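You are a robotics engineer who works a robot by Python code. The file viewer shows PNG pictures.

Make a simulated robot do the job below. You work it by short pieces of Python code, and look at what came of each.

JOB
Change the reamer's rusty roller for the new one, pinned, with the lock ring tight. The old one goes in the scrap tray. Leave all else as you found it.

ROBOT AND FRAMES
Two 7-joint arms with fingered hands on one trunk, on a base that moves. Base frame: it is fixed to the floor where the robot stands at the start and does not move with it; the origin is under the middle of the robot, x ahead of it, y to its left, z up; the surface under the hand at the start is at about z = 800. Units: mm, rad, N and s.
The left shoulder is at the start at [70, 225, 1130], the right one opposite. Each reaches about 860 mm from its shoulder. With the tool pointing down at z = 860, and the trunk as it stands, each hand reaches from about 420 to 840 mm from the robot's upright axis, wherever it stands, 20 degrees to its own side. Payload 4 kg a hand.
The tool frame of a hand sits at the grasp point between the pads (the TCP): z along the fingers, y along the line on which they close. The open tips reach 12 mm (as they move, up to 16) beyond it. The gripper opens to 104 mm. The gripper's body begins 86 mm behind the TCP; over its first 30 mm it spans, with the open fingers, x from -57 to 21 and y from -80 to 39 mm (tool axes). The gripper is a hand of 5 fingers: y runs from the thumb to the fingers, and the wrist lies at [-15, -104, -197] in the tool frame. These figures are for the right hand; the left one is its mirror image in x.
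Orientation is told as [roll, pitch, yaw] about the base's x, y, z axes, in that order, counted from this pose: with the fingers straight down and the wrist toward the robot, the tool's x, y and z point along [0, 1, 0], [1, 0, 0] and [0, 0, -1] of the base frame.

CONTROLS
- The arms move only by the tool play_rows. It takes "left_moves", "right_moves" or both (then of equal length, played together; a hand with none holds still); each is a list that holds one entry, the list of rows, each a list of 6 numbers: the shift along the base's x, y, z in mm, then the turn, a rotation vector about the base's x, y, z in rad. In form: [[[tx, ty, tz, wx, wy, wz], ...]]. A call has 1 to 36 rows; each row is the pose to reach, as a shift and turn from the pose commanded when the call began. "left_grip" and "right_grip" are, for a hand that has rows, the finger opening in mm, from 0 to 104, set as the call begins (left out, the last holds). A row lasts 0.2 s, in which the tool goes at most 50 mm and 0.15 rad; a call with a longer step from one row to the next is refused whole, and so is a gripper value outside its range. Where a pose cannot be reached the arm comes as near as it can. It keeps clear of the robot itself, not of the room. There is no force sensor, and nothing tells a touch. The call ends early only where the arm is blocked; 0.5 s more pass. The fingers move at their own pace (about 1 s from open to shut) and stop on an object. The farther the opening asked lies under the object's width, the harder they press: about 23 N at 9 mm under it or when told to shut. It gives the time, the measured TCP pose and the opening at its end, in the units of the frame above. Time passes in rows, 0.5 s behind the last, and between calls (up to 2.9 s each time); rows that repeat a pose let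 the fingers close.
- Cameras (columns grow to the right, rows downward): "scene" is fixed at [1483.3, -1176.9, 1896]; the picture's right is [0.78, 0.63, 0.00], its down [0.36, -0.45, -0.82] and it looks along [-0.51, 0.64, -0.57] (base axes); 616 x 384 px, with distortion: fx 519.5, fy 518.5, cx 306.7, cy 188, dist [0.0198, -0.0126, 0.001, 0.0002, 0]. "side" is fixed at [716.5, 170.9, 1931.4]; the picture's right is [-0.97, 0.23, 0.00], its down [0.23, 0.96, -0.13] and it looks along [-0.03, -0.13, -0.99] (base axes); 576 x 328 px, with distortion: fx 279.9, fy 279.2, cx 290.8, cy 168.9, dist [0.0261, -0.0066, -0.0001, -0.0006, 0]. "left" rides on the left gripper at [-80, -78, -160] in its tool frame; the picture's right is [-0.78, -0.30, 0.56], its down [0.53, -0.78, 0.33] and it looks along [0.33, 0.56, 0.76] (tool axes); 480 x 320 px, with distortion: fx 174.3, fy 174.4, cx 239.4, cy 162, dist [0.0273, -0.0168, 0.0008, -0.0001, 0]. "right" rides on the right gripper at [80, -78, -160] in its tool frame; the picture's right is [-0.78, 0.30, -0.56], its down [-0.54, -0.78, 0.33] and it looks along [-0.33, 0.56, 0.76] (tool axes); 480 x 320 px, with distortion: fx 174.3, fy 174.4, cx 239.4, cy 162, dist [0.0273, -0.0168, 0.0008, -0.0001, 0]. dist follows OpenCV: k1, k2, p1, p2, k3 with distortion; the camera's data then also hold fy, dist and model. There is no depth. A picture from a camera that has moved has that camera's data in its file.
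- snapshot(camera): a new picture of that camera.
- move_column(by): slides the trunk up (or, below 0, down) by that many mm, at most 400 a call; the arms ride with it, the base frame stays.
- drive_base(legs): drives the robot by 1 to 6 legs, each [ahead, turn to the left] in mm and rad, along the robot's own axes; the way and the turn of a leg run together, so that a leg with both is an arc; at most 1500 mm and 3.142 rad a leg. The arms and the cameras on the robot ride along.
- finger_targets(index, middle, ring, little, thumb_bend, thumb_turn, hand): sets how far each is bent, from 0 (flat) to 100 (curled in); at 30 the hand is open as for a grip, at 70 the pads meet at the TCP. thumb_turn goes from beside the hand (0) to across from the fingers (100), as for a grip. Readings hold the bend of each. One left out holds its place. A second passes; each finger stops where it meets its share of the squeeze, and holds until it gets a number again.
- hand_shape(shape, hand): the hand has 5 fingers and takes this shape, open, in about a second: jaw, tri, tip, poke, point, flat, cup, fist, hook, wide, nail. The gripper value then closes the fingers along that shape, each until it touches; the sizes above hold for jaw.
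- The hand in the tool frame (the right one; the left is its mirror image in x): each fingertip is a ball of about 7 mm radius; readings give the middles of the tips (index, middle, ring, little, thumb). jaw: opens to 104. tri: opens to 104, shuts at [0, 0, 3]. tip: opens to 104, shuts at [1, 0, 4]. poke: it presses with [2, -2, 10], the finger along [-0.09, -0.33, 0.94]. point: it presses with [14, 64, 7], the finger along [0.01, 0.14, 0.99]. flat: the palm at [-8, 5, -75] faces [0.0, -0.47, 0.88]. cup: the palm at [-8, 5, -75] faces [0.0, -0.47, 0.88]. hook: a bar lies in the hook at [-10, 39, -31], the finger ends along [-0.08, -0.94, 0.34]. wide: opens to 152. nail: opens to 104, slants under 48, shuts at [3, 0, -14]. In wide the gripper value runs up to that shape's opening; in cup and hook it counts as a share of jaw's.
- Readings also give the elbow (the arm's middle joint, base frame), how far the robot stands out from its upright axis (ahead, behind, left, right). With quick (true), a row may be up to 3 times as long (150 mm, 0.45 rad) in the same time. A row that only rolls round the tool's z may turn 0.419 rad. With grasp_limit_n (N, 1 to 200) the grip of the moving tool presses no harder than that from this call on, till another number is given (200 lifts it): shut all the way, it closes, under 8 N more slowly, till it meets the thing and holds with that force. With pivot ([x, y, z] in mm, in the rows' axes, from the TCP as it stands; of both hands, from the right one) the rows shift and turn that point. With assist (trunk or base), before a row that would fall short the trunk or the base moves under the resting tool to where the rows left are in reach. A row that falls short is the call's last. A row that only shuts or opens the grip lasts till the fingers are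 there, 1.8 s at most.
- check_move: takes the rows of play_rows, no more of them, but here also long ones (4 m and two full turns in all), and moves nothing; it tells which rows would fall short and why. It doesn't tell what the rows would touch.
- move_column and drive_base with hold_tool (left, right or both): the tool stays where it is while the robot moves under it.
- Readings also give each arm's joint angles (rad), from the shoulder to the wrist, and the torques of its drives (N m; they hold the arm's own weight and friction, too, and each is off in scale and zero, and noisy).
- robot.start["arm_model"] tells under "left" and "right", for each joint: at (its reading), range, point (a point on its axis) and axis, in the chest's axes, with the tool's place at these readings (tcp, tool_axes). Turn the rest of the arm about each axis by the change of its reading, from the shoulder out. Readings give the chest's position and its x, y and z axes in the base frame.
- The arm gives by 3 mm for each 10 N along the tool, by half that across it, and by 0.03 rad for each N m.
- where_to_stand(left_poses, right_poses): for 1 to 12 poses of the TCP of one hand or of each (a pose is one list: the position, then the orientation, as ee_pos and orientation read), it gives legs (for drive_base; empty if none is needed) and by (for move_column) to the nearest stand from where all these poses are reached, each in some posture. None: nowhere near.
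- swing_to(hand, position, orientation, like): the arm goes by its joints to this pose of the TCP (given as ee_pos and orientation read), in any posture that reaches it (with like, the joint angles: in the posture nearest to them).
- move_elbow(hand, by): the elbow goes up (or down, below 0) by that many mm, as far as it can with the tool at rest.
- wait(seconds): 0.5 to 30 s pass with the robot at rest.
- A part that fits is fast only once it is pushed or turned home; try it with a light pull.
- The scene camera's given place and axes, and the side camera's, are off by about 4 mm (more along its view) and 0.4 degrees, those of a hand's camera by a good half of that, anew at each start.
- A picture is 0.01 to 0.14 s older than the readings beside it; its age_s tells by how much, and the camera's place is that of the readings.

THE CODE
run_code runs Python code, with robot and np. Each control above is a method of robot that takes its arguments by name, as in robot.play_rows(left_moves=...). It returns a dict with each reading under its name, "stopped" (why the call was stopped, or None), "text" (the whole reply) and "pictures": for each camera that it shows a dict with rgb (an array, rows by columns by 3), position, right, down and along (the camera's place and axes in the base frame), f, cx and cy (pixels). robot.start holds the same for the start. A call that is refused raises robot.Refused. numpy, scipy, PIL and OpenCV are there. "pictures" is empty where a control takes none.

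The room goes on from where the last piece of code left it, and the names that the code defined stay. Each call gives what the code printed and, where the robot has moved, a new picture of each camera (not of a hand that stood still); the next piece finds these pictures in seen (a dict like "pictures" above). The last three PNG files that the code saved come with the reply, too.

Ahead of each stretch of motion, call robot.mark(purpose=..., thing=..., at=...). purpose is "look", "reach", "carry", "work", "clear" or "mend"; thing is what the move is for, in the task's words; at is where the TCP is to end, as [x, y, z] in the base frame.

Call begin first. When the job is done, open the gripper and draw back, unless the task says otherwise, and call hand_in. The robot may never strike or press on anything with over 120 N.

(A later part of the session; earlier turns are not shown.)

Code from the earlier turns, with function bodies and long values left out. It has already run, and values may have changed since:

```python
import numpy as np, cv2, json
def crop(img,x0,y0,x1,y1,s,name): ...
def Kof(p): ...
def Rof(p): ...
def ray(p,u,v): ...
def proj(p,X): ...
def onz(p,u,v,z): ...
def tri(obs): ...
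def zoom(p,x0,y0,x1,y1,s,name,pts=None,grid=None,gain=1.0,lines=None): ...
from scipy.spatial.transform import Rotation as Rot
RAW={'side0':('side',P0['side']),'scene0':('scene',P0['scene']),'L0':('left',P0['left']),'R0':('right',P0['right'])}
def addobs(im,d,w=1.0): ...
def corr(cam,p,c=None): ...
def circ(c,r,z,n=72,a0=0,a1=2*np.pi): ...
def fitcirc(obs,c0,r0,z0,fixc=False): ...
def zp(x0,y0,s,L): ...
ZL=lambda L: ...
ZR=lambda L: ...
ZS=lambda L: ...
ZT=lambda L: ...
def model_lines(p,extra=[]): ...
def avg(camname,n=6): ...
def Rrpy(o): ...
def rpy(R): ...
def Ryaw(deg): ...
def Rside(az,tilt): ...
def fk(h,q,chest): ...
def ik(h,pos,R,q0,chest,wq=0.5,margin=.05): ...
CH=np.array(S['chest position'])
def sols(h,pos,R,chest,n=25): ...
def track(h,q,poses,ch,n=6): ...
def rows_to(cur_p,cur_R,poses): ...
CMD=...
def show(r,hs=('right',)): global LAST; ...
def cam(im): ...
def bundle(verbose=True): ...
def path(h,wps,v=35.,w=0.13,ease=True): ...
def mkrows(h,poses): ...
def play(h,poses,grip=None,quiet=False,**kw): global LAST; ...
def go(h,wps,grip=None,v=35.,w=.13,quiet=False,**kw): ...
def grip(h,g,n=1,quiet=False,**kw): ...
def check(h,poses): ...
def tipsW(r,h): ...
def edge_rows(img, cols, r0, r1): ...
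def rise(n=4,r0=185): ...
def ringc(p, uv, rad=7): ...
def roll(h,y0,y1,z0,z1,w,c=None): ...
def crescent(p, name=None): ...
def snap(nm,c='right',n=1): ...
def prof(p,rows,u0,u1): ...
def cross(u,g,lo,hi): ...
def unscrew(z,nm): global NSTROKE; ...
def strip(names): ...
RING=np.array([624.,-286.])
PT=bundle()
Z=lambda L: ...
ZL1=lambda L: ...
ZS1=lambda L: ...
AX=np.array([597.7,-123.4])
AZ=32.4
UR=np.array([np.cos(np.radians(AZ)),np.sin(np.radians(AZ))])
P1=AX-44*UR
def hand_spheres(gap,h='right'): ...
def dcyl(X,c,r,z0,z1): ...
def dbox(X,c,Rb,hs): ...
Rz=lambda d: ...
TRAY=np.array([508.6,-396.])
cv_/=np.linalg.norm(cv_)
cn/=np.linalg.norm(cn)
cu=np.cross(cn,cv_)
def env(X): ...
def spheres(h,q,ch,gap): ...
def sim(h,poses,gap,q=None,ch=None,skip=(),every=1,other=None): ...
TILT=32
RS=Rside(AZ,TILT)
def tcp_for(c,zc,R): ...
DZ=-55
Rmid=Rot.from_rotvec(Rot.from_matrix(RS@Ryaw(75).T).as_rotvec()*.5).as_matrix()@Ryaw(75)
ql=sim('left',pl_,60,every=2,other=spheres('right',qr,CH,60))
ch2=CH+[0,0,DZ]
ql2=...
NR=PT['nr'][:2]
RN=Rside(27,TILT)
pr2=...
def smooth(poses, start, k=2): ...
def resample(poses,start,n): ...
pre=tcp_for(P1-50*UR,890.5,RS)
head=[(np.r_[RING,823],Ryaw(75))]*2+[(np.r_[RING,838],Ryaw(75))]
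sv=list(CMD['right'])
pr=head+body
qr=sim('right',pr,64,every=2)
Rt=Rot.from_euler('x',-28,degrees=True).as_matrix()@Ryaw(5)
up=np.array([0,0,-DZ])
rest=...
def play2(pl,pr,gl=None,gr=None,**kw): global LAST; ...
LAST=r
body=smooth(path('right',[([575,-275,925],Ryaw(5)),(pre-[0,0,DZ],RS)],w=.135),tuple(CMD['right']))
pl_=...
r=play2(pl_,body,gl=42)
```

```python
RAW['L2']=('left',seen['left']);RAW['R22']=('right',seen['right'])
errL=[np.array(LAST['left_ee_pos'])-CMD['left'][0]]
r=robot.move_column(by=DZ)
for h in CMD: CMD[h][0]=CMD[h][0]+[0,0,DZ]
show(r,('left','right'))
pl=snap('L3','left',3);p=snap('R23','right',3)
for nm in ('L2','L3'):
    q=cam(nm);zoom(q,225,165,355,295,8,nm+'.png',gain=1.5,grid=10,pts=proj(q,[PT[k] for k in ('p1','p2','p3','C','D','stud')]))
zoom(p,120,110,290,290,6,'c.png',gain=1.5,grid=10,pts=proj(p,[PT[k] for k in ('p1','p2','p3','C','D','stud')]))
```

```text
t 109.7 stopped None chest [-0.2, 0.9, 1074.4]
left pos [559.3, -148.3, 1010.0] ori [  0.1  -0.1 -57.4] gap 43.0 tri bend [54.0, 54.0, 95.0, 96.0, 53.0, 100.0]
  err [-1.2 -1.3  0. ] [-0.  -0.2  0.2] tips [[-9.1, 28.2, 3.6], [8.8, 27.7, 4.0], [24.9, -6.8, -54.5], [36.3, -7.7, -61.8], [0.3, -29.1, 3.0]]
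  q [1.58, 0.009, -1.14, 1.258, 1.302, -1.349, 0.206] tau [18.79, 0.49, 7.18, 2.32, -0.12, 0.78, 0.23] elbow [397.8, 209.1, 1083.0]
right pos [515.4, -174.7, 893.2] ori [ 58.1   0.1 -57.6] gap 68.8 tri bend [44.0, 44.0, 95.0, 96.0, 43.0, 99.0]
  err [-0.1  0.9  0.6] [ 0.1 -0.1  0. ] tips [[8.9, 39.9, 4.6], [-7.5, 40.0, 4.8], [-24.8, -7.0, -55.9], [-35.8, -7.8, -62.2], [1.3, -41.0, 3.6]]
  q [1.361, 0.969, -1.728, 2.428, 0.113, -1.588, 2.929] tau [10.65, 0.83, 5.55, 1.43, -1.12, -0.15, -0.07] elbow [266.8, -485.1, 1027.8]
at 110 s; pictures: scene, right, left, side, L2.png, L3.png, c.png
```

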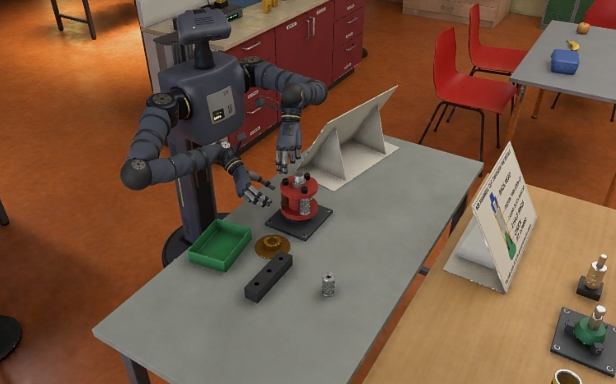

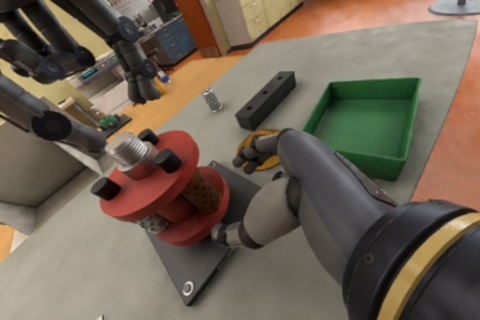

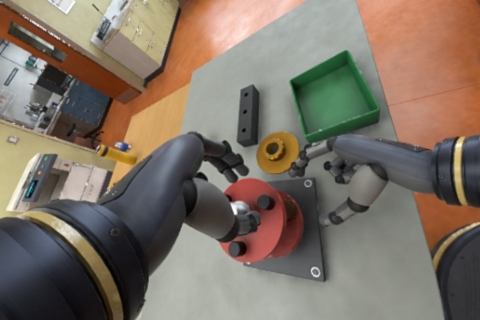

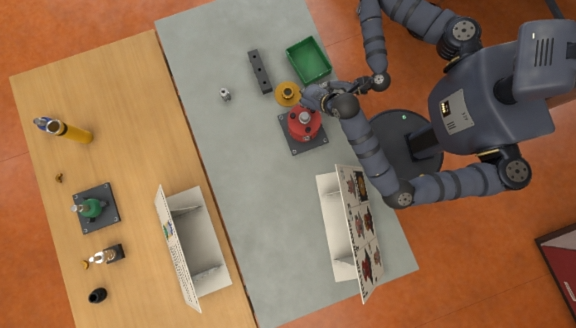

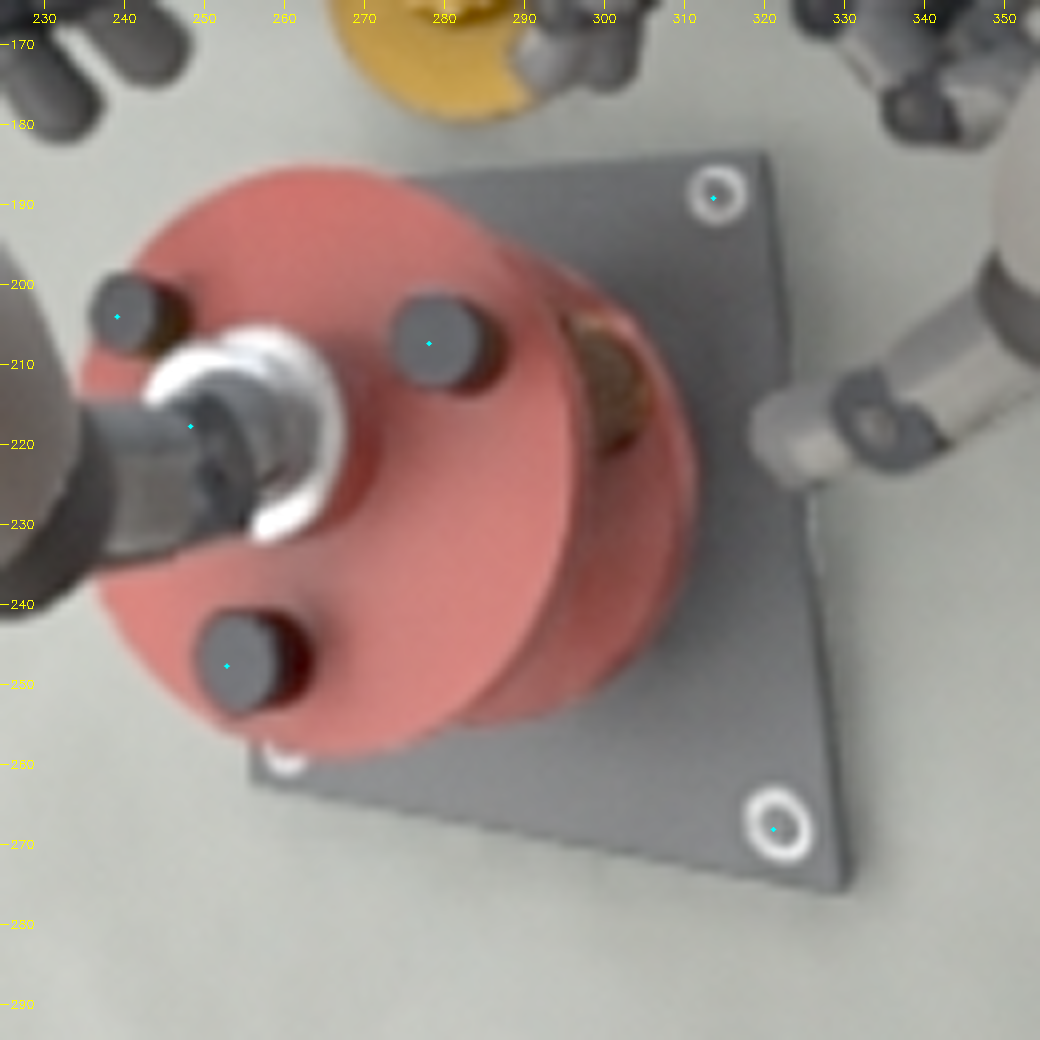

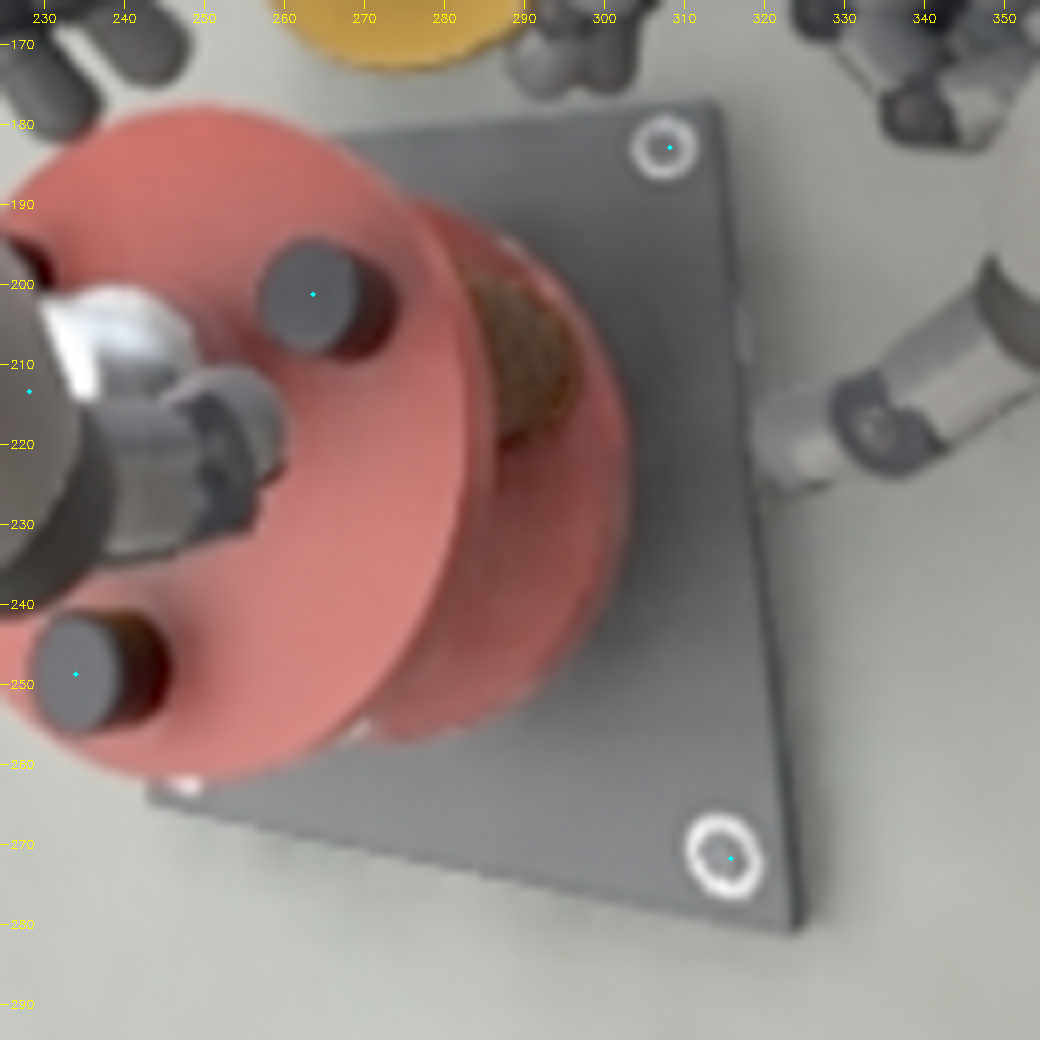

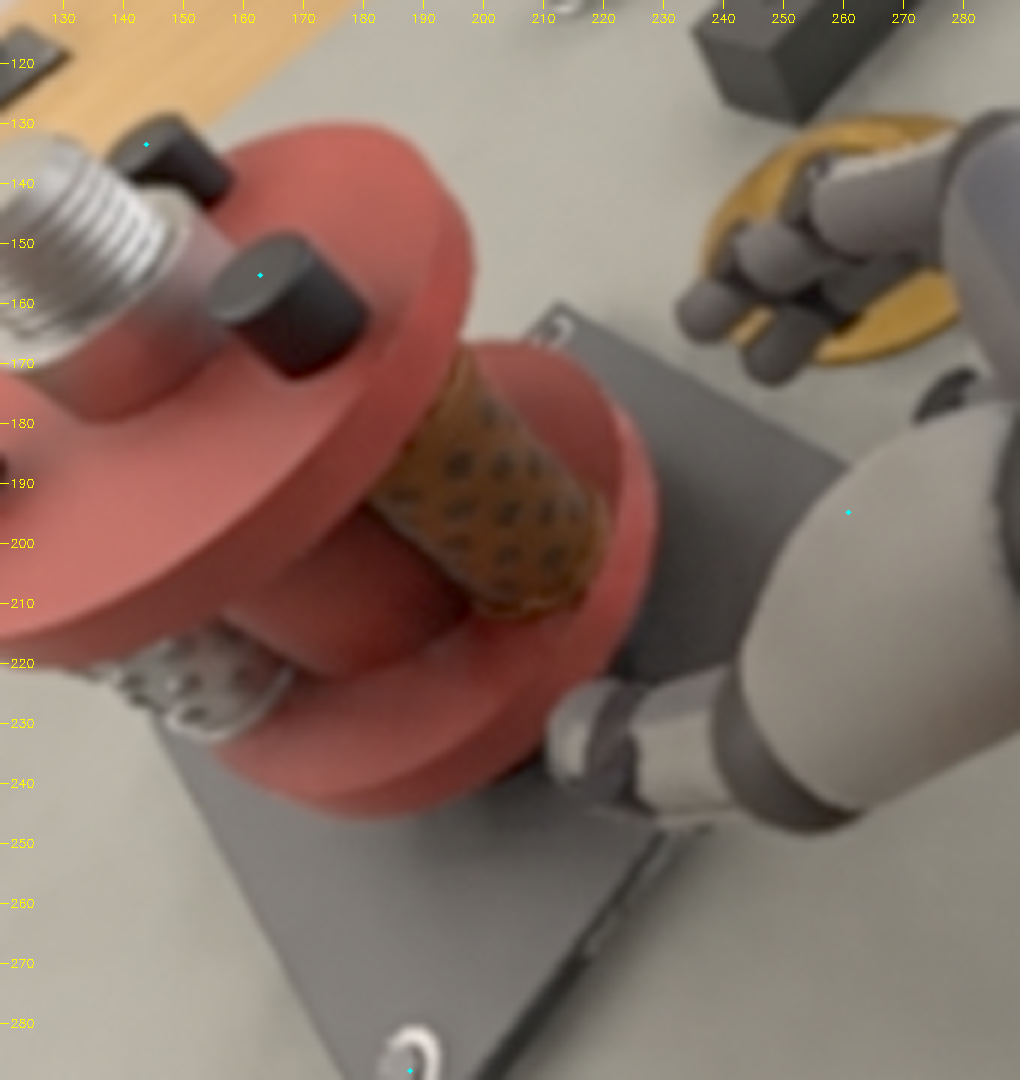

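```python
addobs('L2',dict(zip(['p1','p2','p3','D','C'],zp(225,165,8,[(436,340),(124,312),(237,662),(717,195),(778,824)]))))
addobs('L3',dict(zip(['p1','p3','D','C'],zp(225,165,8,[(308,296),(76,673),(664,148),(723,856)]))))
addobs('R23',dict(p1=zp(120,110,6,[(258,277)])[0]))
PT=bundle()
CMD['left'][0]=CMD['left'][0]+[-.5,-.9,-.6]
RP=Ryaw(AZ-90)
check('left',path('left',[(np.r_[P1,952.5],RP),(np.r_[P1,1038],RP)]))
```

```text
A [ 674.6 -191.   810.6] [0.5 0.5 1.3]
B [654.1 -38.5 811.8] [0.5 0.4 1.3]
C [521.6 -56.  811.7] [0.4 0.4 1.1]
D [ 541.2 -208.6  811.9] [0.3 0.3 1. ]
h1 [ 723.4 -460.9  838.6] [0.8 0.9 1.3]
h2 [ 715.4 -401.   838.2] [0.8 0.8 1.3]
h3 [ 707.8 -341.7  838.1] [0.7 0.5 1.1]
nr [ 876.3 -331.2  861.2] [0.8 0.8 1.3]
p1 [ 560.5 -146.9  955.3] [0.5 0.4 0.8]
p2 [ 637.1 -144.3  954.2] [0.7 0.6 1.2]
p3 [595.7 -79.7 955.1] [0.6 0.4 1.1]
stud [ 597.5 -123.5  980.4] [0.3 0.3 0.9]
scene [-0.5037  1.117   0.5142  0.0047  0.0035  0.0035]
side [-0.2235  1.2411 -0.2149  0.0029  0.0005 -0.0006]
left [-0.122   0.0837 -4.2116  0.0032 -0.0026  0.0006]
right [ 0.8811  1.7185  2.1249  0.0037 -0.0021 -0.0005]
rms 0.11 [('L1', 'stud', array([-0.2, -0.4])), ('R1', 'stud', array([-0.1, -0.3])), ('scene0', 'stud', array([-0.1,  0.3])), ('L1', 'p3', array([0.1, 0.3]))]
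every row is in reach
left fingertips at the last pose, as now bent (base frame): [[568.0, -175.0, 1034.0], [583.0, -166.0, 1034.0], [578.0, -128.0, 1093.0], [587.0, -121.0, 1100.0], [545.0, -122.0, 1035.0]]
at 110 s; pictures: scene, side
```

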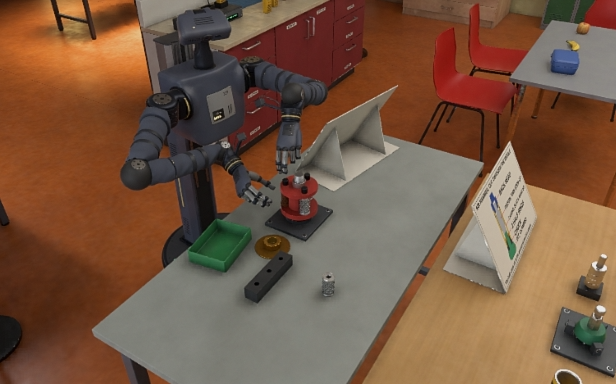

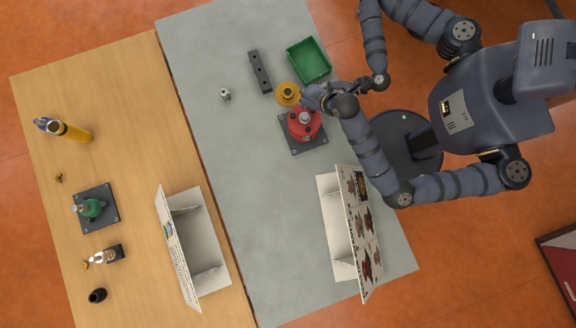

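```python
r=go('left',[(np.r_[P1,968],RP,22),(np.r_[P1,952.5],RP,8)],grip=36)
r=grip('left',0)
pl=snap('L4','left',2);p=snap('R24','right',2)
zoom(pl,190,140,310,260,8,'a.png',gain=1.6,grid=10)
zoom(p,100,90,240,230,7,'b.png',gain=1.6,grid=10)
```

```text
t 110.7 stopped None chest [0.3, 0.8, 1074.3]
left pos [561.3, -147.3, 953.1] ori [  0.1   0.  -57.4] gap 35.3 tri bend [56.0, 56.0, 95.0, 96.0, 57.0, 100.0]
  err [ 0.8 -0.3  0.6] [ 0.1 -0.1  0.2] tips [[-8.3, 25.1, 4.5], [9.0, 25.4, 3.6], [24.7, -6.7, -56.5], [36.0, -8.2, -61.7], [-0.1, -25.1, 3.0]]
  q [1.475, 0.037, -1.187, 1.318, 1.23, -1.281, 0.222] tau [19.46, -0.28, 7.91, 2.28, -0.09, 0.77, 0.22] elbow [401.5, 217.7, 1049.2]
t 112.2 stopped None chest [0.2, 0.8, 1074.3]
left pos [561.1, -147.4, 953.3] ori [  0.1   0.  -57.4] gap 11.5 tri bend [67.0, 66.0, 96.0, 97.0, 65.0, 100.0]
  err [ 0.6 -0.4  0.8] [ 0.1 -0.1  0.2] tips [[-8.9, 12.8, 3.6], [9.9, 11.6, 4.0], [25.1, -6.6, -57.3], [35.5, -7.9, -62.8], [0.7, -14.7, 2.8]]
  q [1.475, 0.037, -1.187, 1.318, 1.232, -1.281, 0.222] tau [19.51, -0.36, 8.07, 2.42, -0.12, 0.79, 0.21] elbow [401.5, 217.7, 1049.2]
at 112 s; pictures: scene, left, side, a.png, b.png
```

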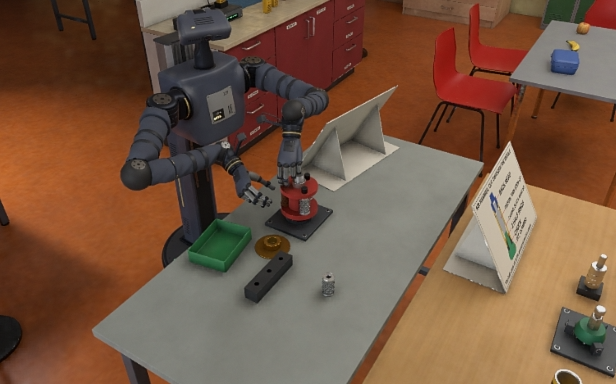

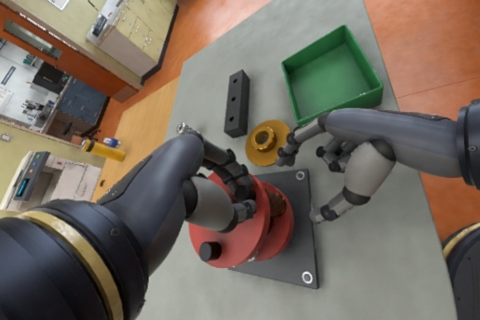

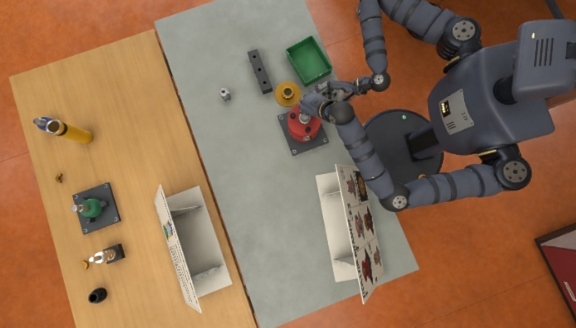

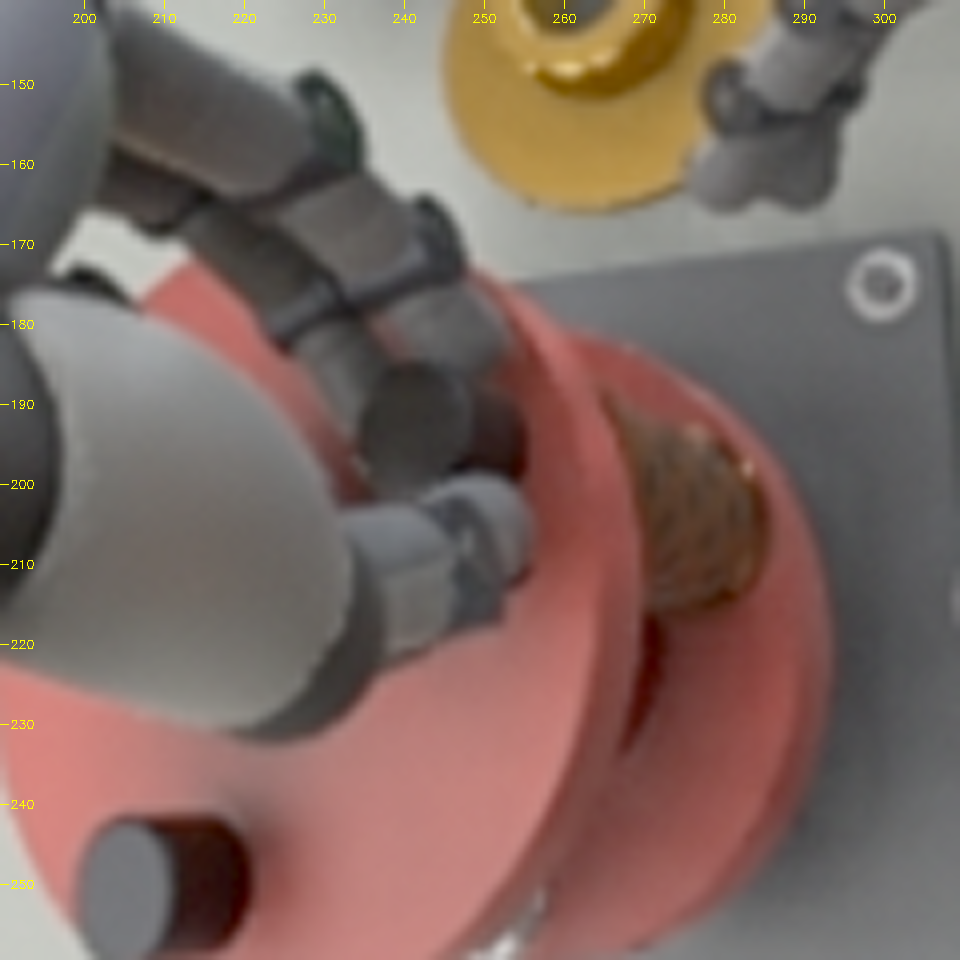

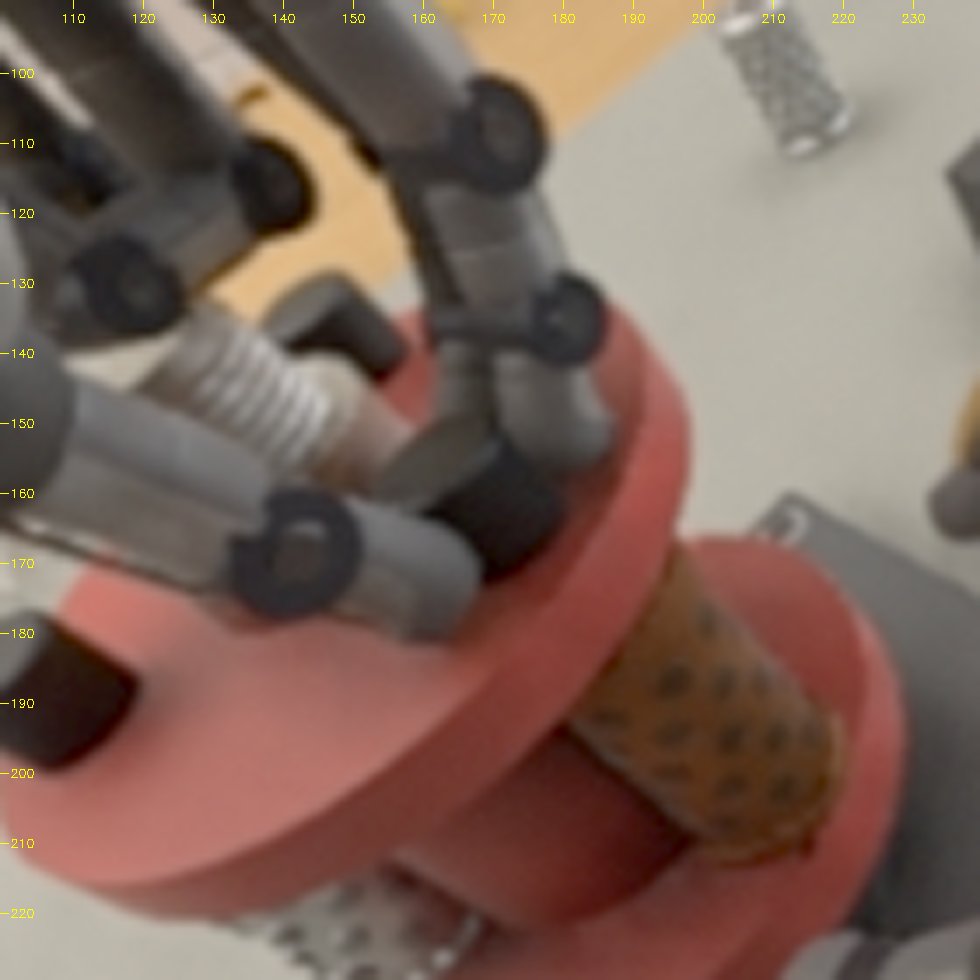

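```python
robot.mark(purpose='work',thing='pin of the rusty roller',at=[float(P1[0]),float(P1[1]),1036])
r=go('left',[(np.r_[P1,964],RP,4),(np.r_[P1,982.5],RP,8)])
pl=snap('L5','left',2);p=snap('R25','right',2)
zoom(pl,190,140,310,260,8,'a.png',gain=1.6,grid=10)
zoom(p,100,90,240,230,7,'b.png',gain=1.6,grid=10)
```

```text
t 113.8 stopped None chest [0.3, 0.7, 1074.3]
left pos [561.5, -147.1, 981.8] ori [  0.1   0.  -57.4] gap 9.7 tri bend [67.0, 68.0, 100.0, 100.0, 65.0, 100.0]
  err [ 1.  -0.1 -0.7] [ 0.1 -0.1  0.2] tips [[-8.1, 10.5, 4.4], [10.9, 10.0, 3.8], [25.3, -3.7, -65.4], [37.0, -5.6, -70.4], [0.4, -14.3, 2.8]]
  q [1.524, 0.021, -1.152, 1.286, 1.262, -1.323, 0.209] tau [20.68, -0.62, 8.54, 2.6, 0.03, 0.92, 0.21] elbow [401.1, 212.4, 1071.6]
at 114 s; pictures: scene, left, side, a.png, b.png
```

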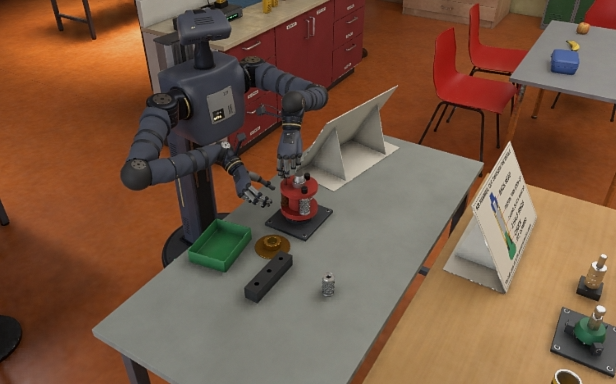

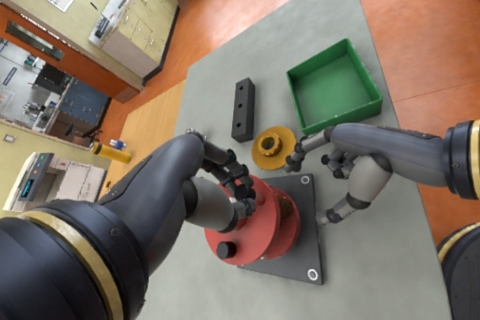

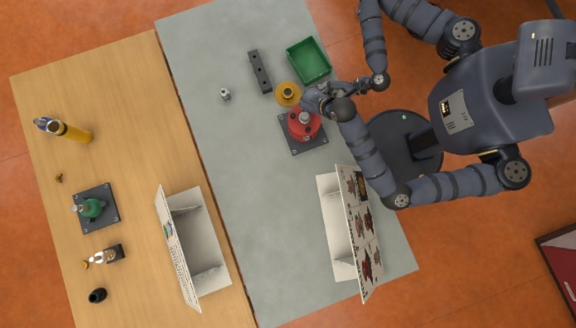

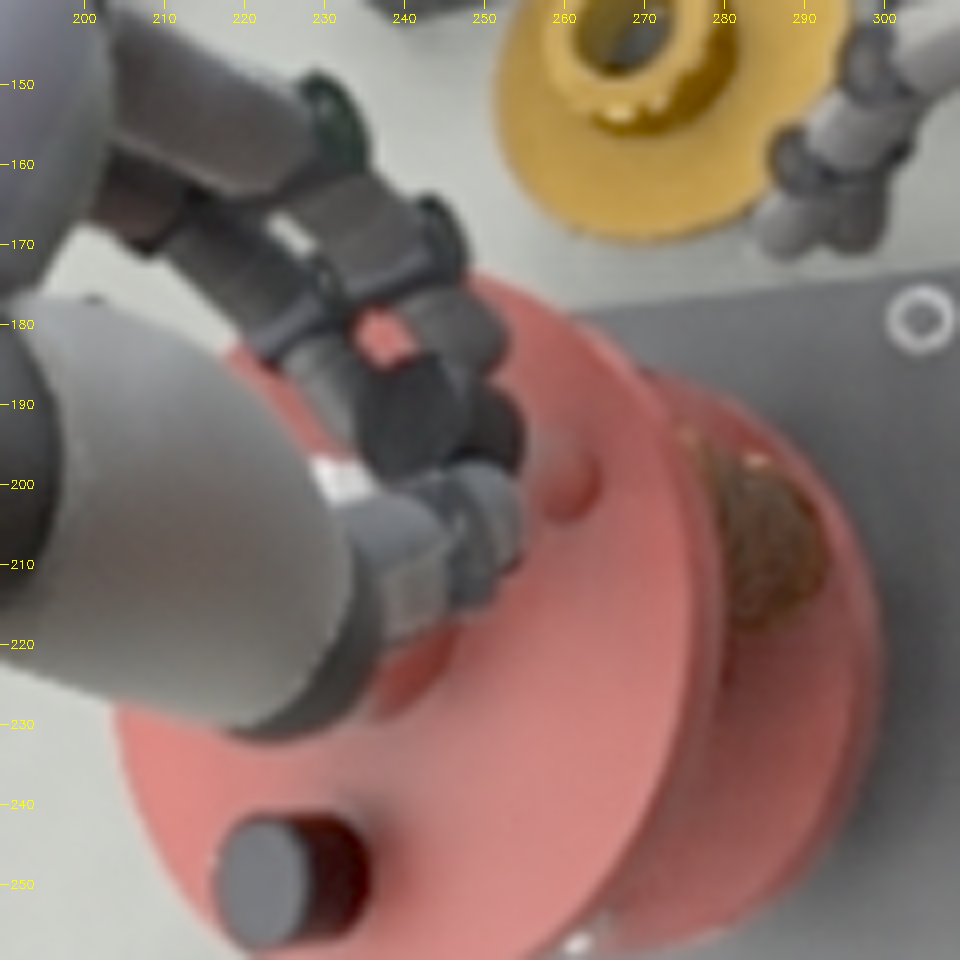

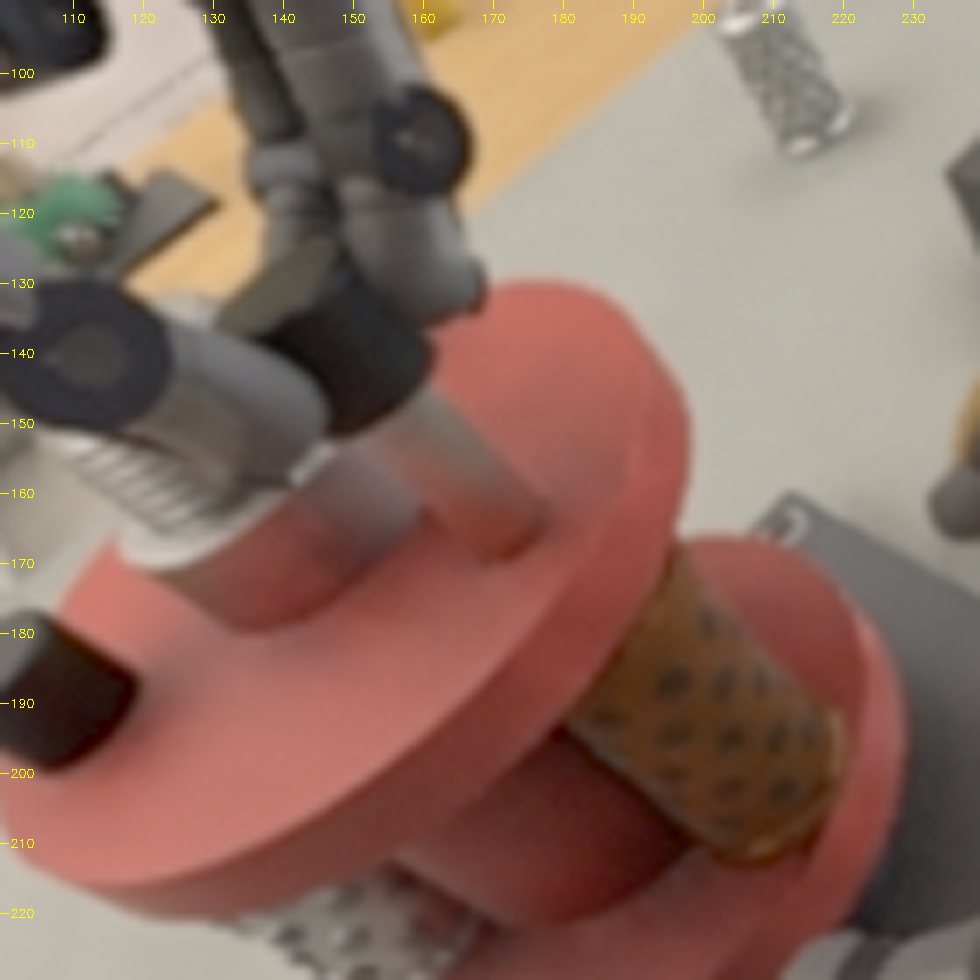

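```python
r=go('left',[(np.r_[P1,1025],RP,12),(np.r_[P1,1037],RP,6)])
pl=snap('L6','left',2);p=snap('R26','right',2)
zoom(pl,200,140,340,260,8,'a.png',gain=1.6,grid=10)
zoom(p,60,40,240,230,5,'b.png',gain=1.6,grid=10,lines=[proj(p,circ(P1,5,939.3))])
s=snap('scene2','scene',4);zoom(s,255,130,335,230,10,'c.png',gain=1.5,grid=10)
```

```text
t 115.4 stopped None chest [1.1, 0.3, 1075.5]
left pos [561.1, -147.3, 1035.8] ori [  0.1  -0.1 -57.4] gap 9.1 tri bend [67.0, 68.0, 100.0, 100.0, 65.0, 100.0]
  err [ 0.6 -0.3 -1.2] [-0.  -0.2  0.2] tips [[-9.8, 11.4, 3.8], [10.9, 10.0, 3.8], [25.3, -3.7, -65.4], [37.0, -5.6, -70.4], [-0.5, -13.1, 2.2]]
  q [1.628, -0.007, -1.114, 1.216, 1.332, -1.384, 0.19] tau [19.78, 1.12, 8.07, 2.38, 0.13, 0.69, 0.24] elbow [398.6, 204.4, 1103.4]
at 115 s; pictures: scene, left, side, a.png, b.png, c.png
```

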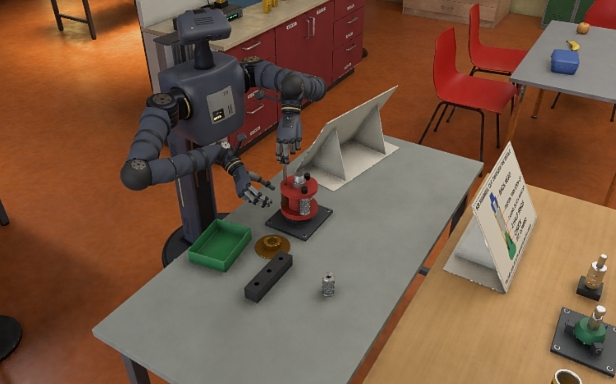

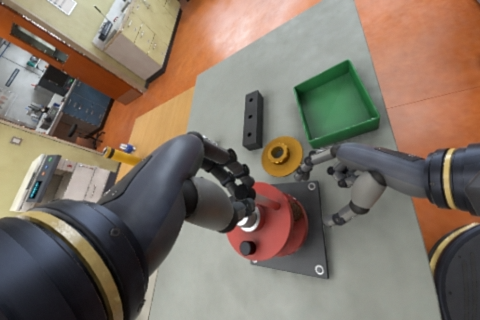

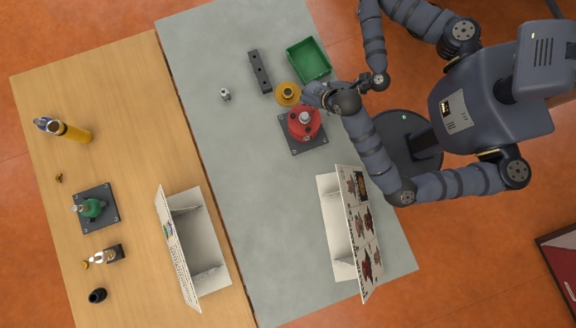

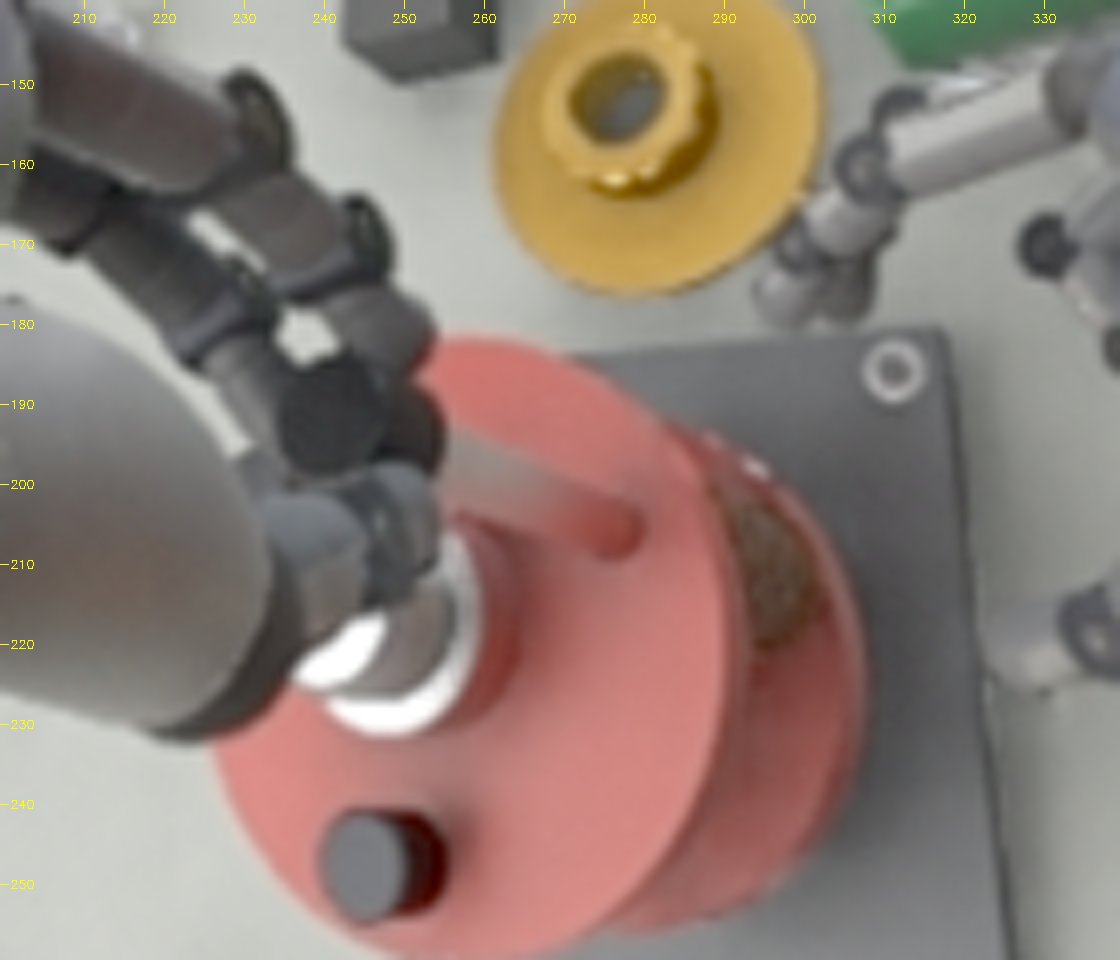

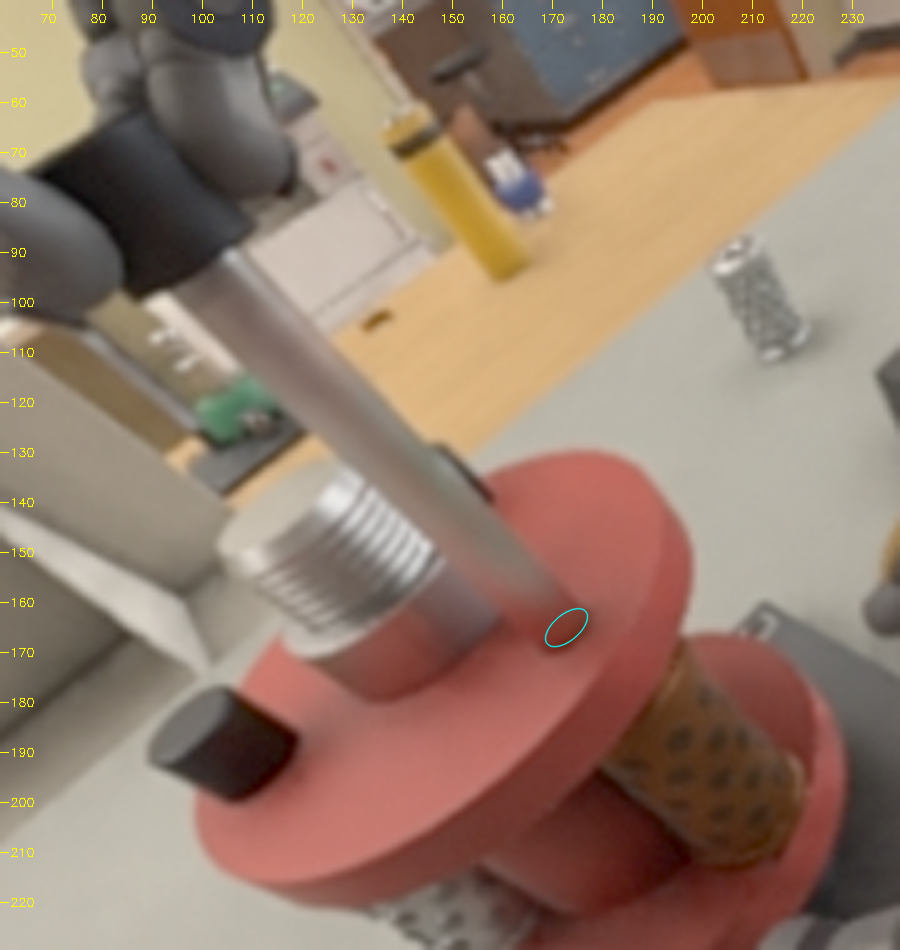

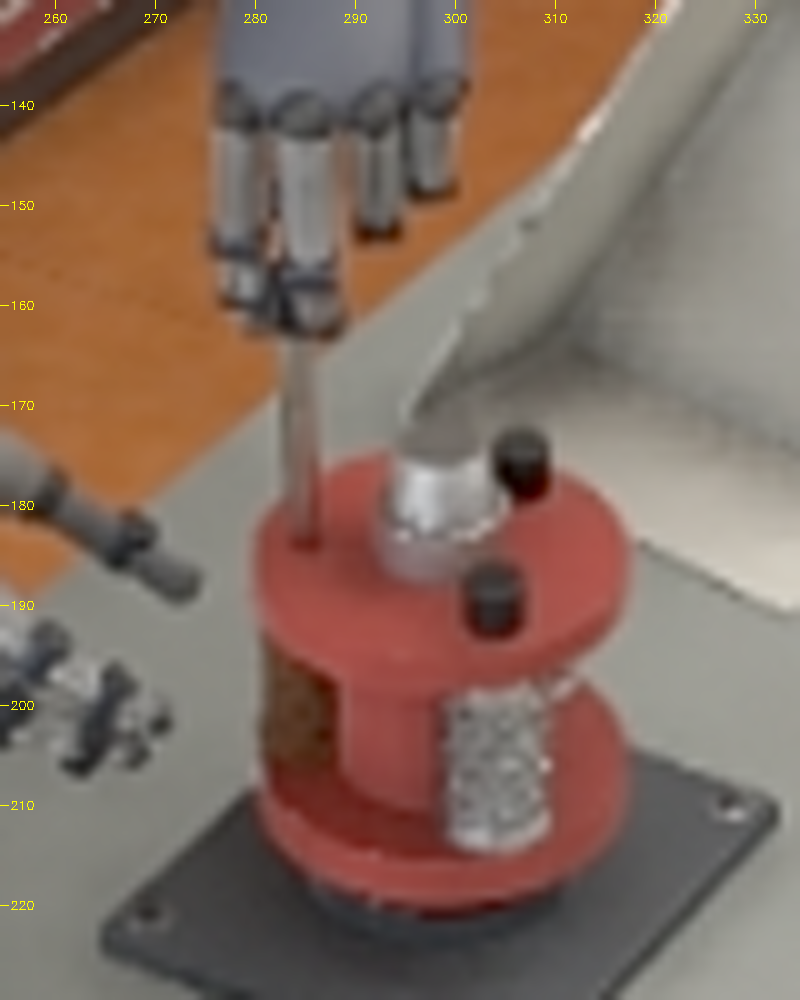

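```python
G1=tcp_for(P1,890.5,RS)
robot.mark(purpose='reach',thing='rusty roller',at=[float(x) for x in G1])
pr=path('right',[(tcp_for(P1-14*UR,890.5,RS),RS,14),(G1,RS,7)])
check('right',pr)
r=play2([tuple(CMD['left'])]*len(pr),pr,gr=54,grasp_limit_n=14)
p=snap('R27','right',2);pl=snap('L7','left',2)
zoom(p,160,120,300,260,7,'a.png',gain=1.6,grid=10,lines=[proj(p,circ(P1,17,z)) for z in (860,890.5,921)])
zoom(pl,200,140,340,260,8,'b.png',gain=1.6,grid=10)
s=snap('scene3','scene',4);zoom(s,245,150,325,230,11,'c.png',gain=1.5,grid=10)
```

```text
every row is in reach
right fingertips at the last pose, as now bent (base frame): [[586.0, -178.0, 898.0], [578.0, -183.0, 884.0], [503.0, -175.0, 901.0], [493.0, -180.0, 895.0], [538.0, -113.0, 891.0]]
t 117.3 stopped None chest [1.1, 0.5, 1075.1]
left pos [561.5, -147.2, 1036.0] ori [  0.   -0.1 -57.4] gap 10.5 tri bend [67.0, 67.0, 100.0, 100.0, 64.0, 100.0]
  err [ 1.  -0.2 -1. ] [-0.1 -0.1  0.2] tips [[-8.3, 12.9, 3.5], [7.5, 10.6, 4.0], [25.3, -3.7, -65.4], [37.0, -5.6, -70.4], [2.3, -16.0, 2.6]]
  q [1.63, -0.009, -1.112, 1.213, 1.332, -1.384, 0.188] tau [19.35, 0.93, 8.18, 1.45, -0.07, 0.69, 0.18] elbow [399.2, 201.8, 1101.4]
right pos [558.8, -149.1, 891.5] ori [ 58.    0.1 -57.5] gap 54.3 tri bend [49.0, 49.0, 95.0, 96.0, 49.0, 100.0]
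  err [ 1.1 -0.3 -1.1] [0.1 0.1 0.1] tips [[9.9, 34.5, 3.8], [-8.2, 34.2, 4.6], [-24.8, -7.0, -55.9], [-37.0, -8.9, -61.8], [0.1, -35.2, 3.3]]
  q [1.234, 0.845, -1.534, 2.274, 0.127, -1.574, 2.808] tau [12.75, 2.04, 6.89, 1.66, -1.06, -0.1, -0.09] elbow [291.0, -457.9, 999.0]
at 117 s; pictures: scene, right, side, a.png, b.png, c.png
```

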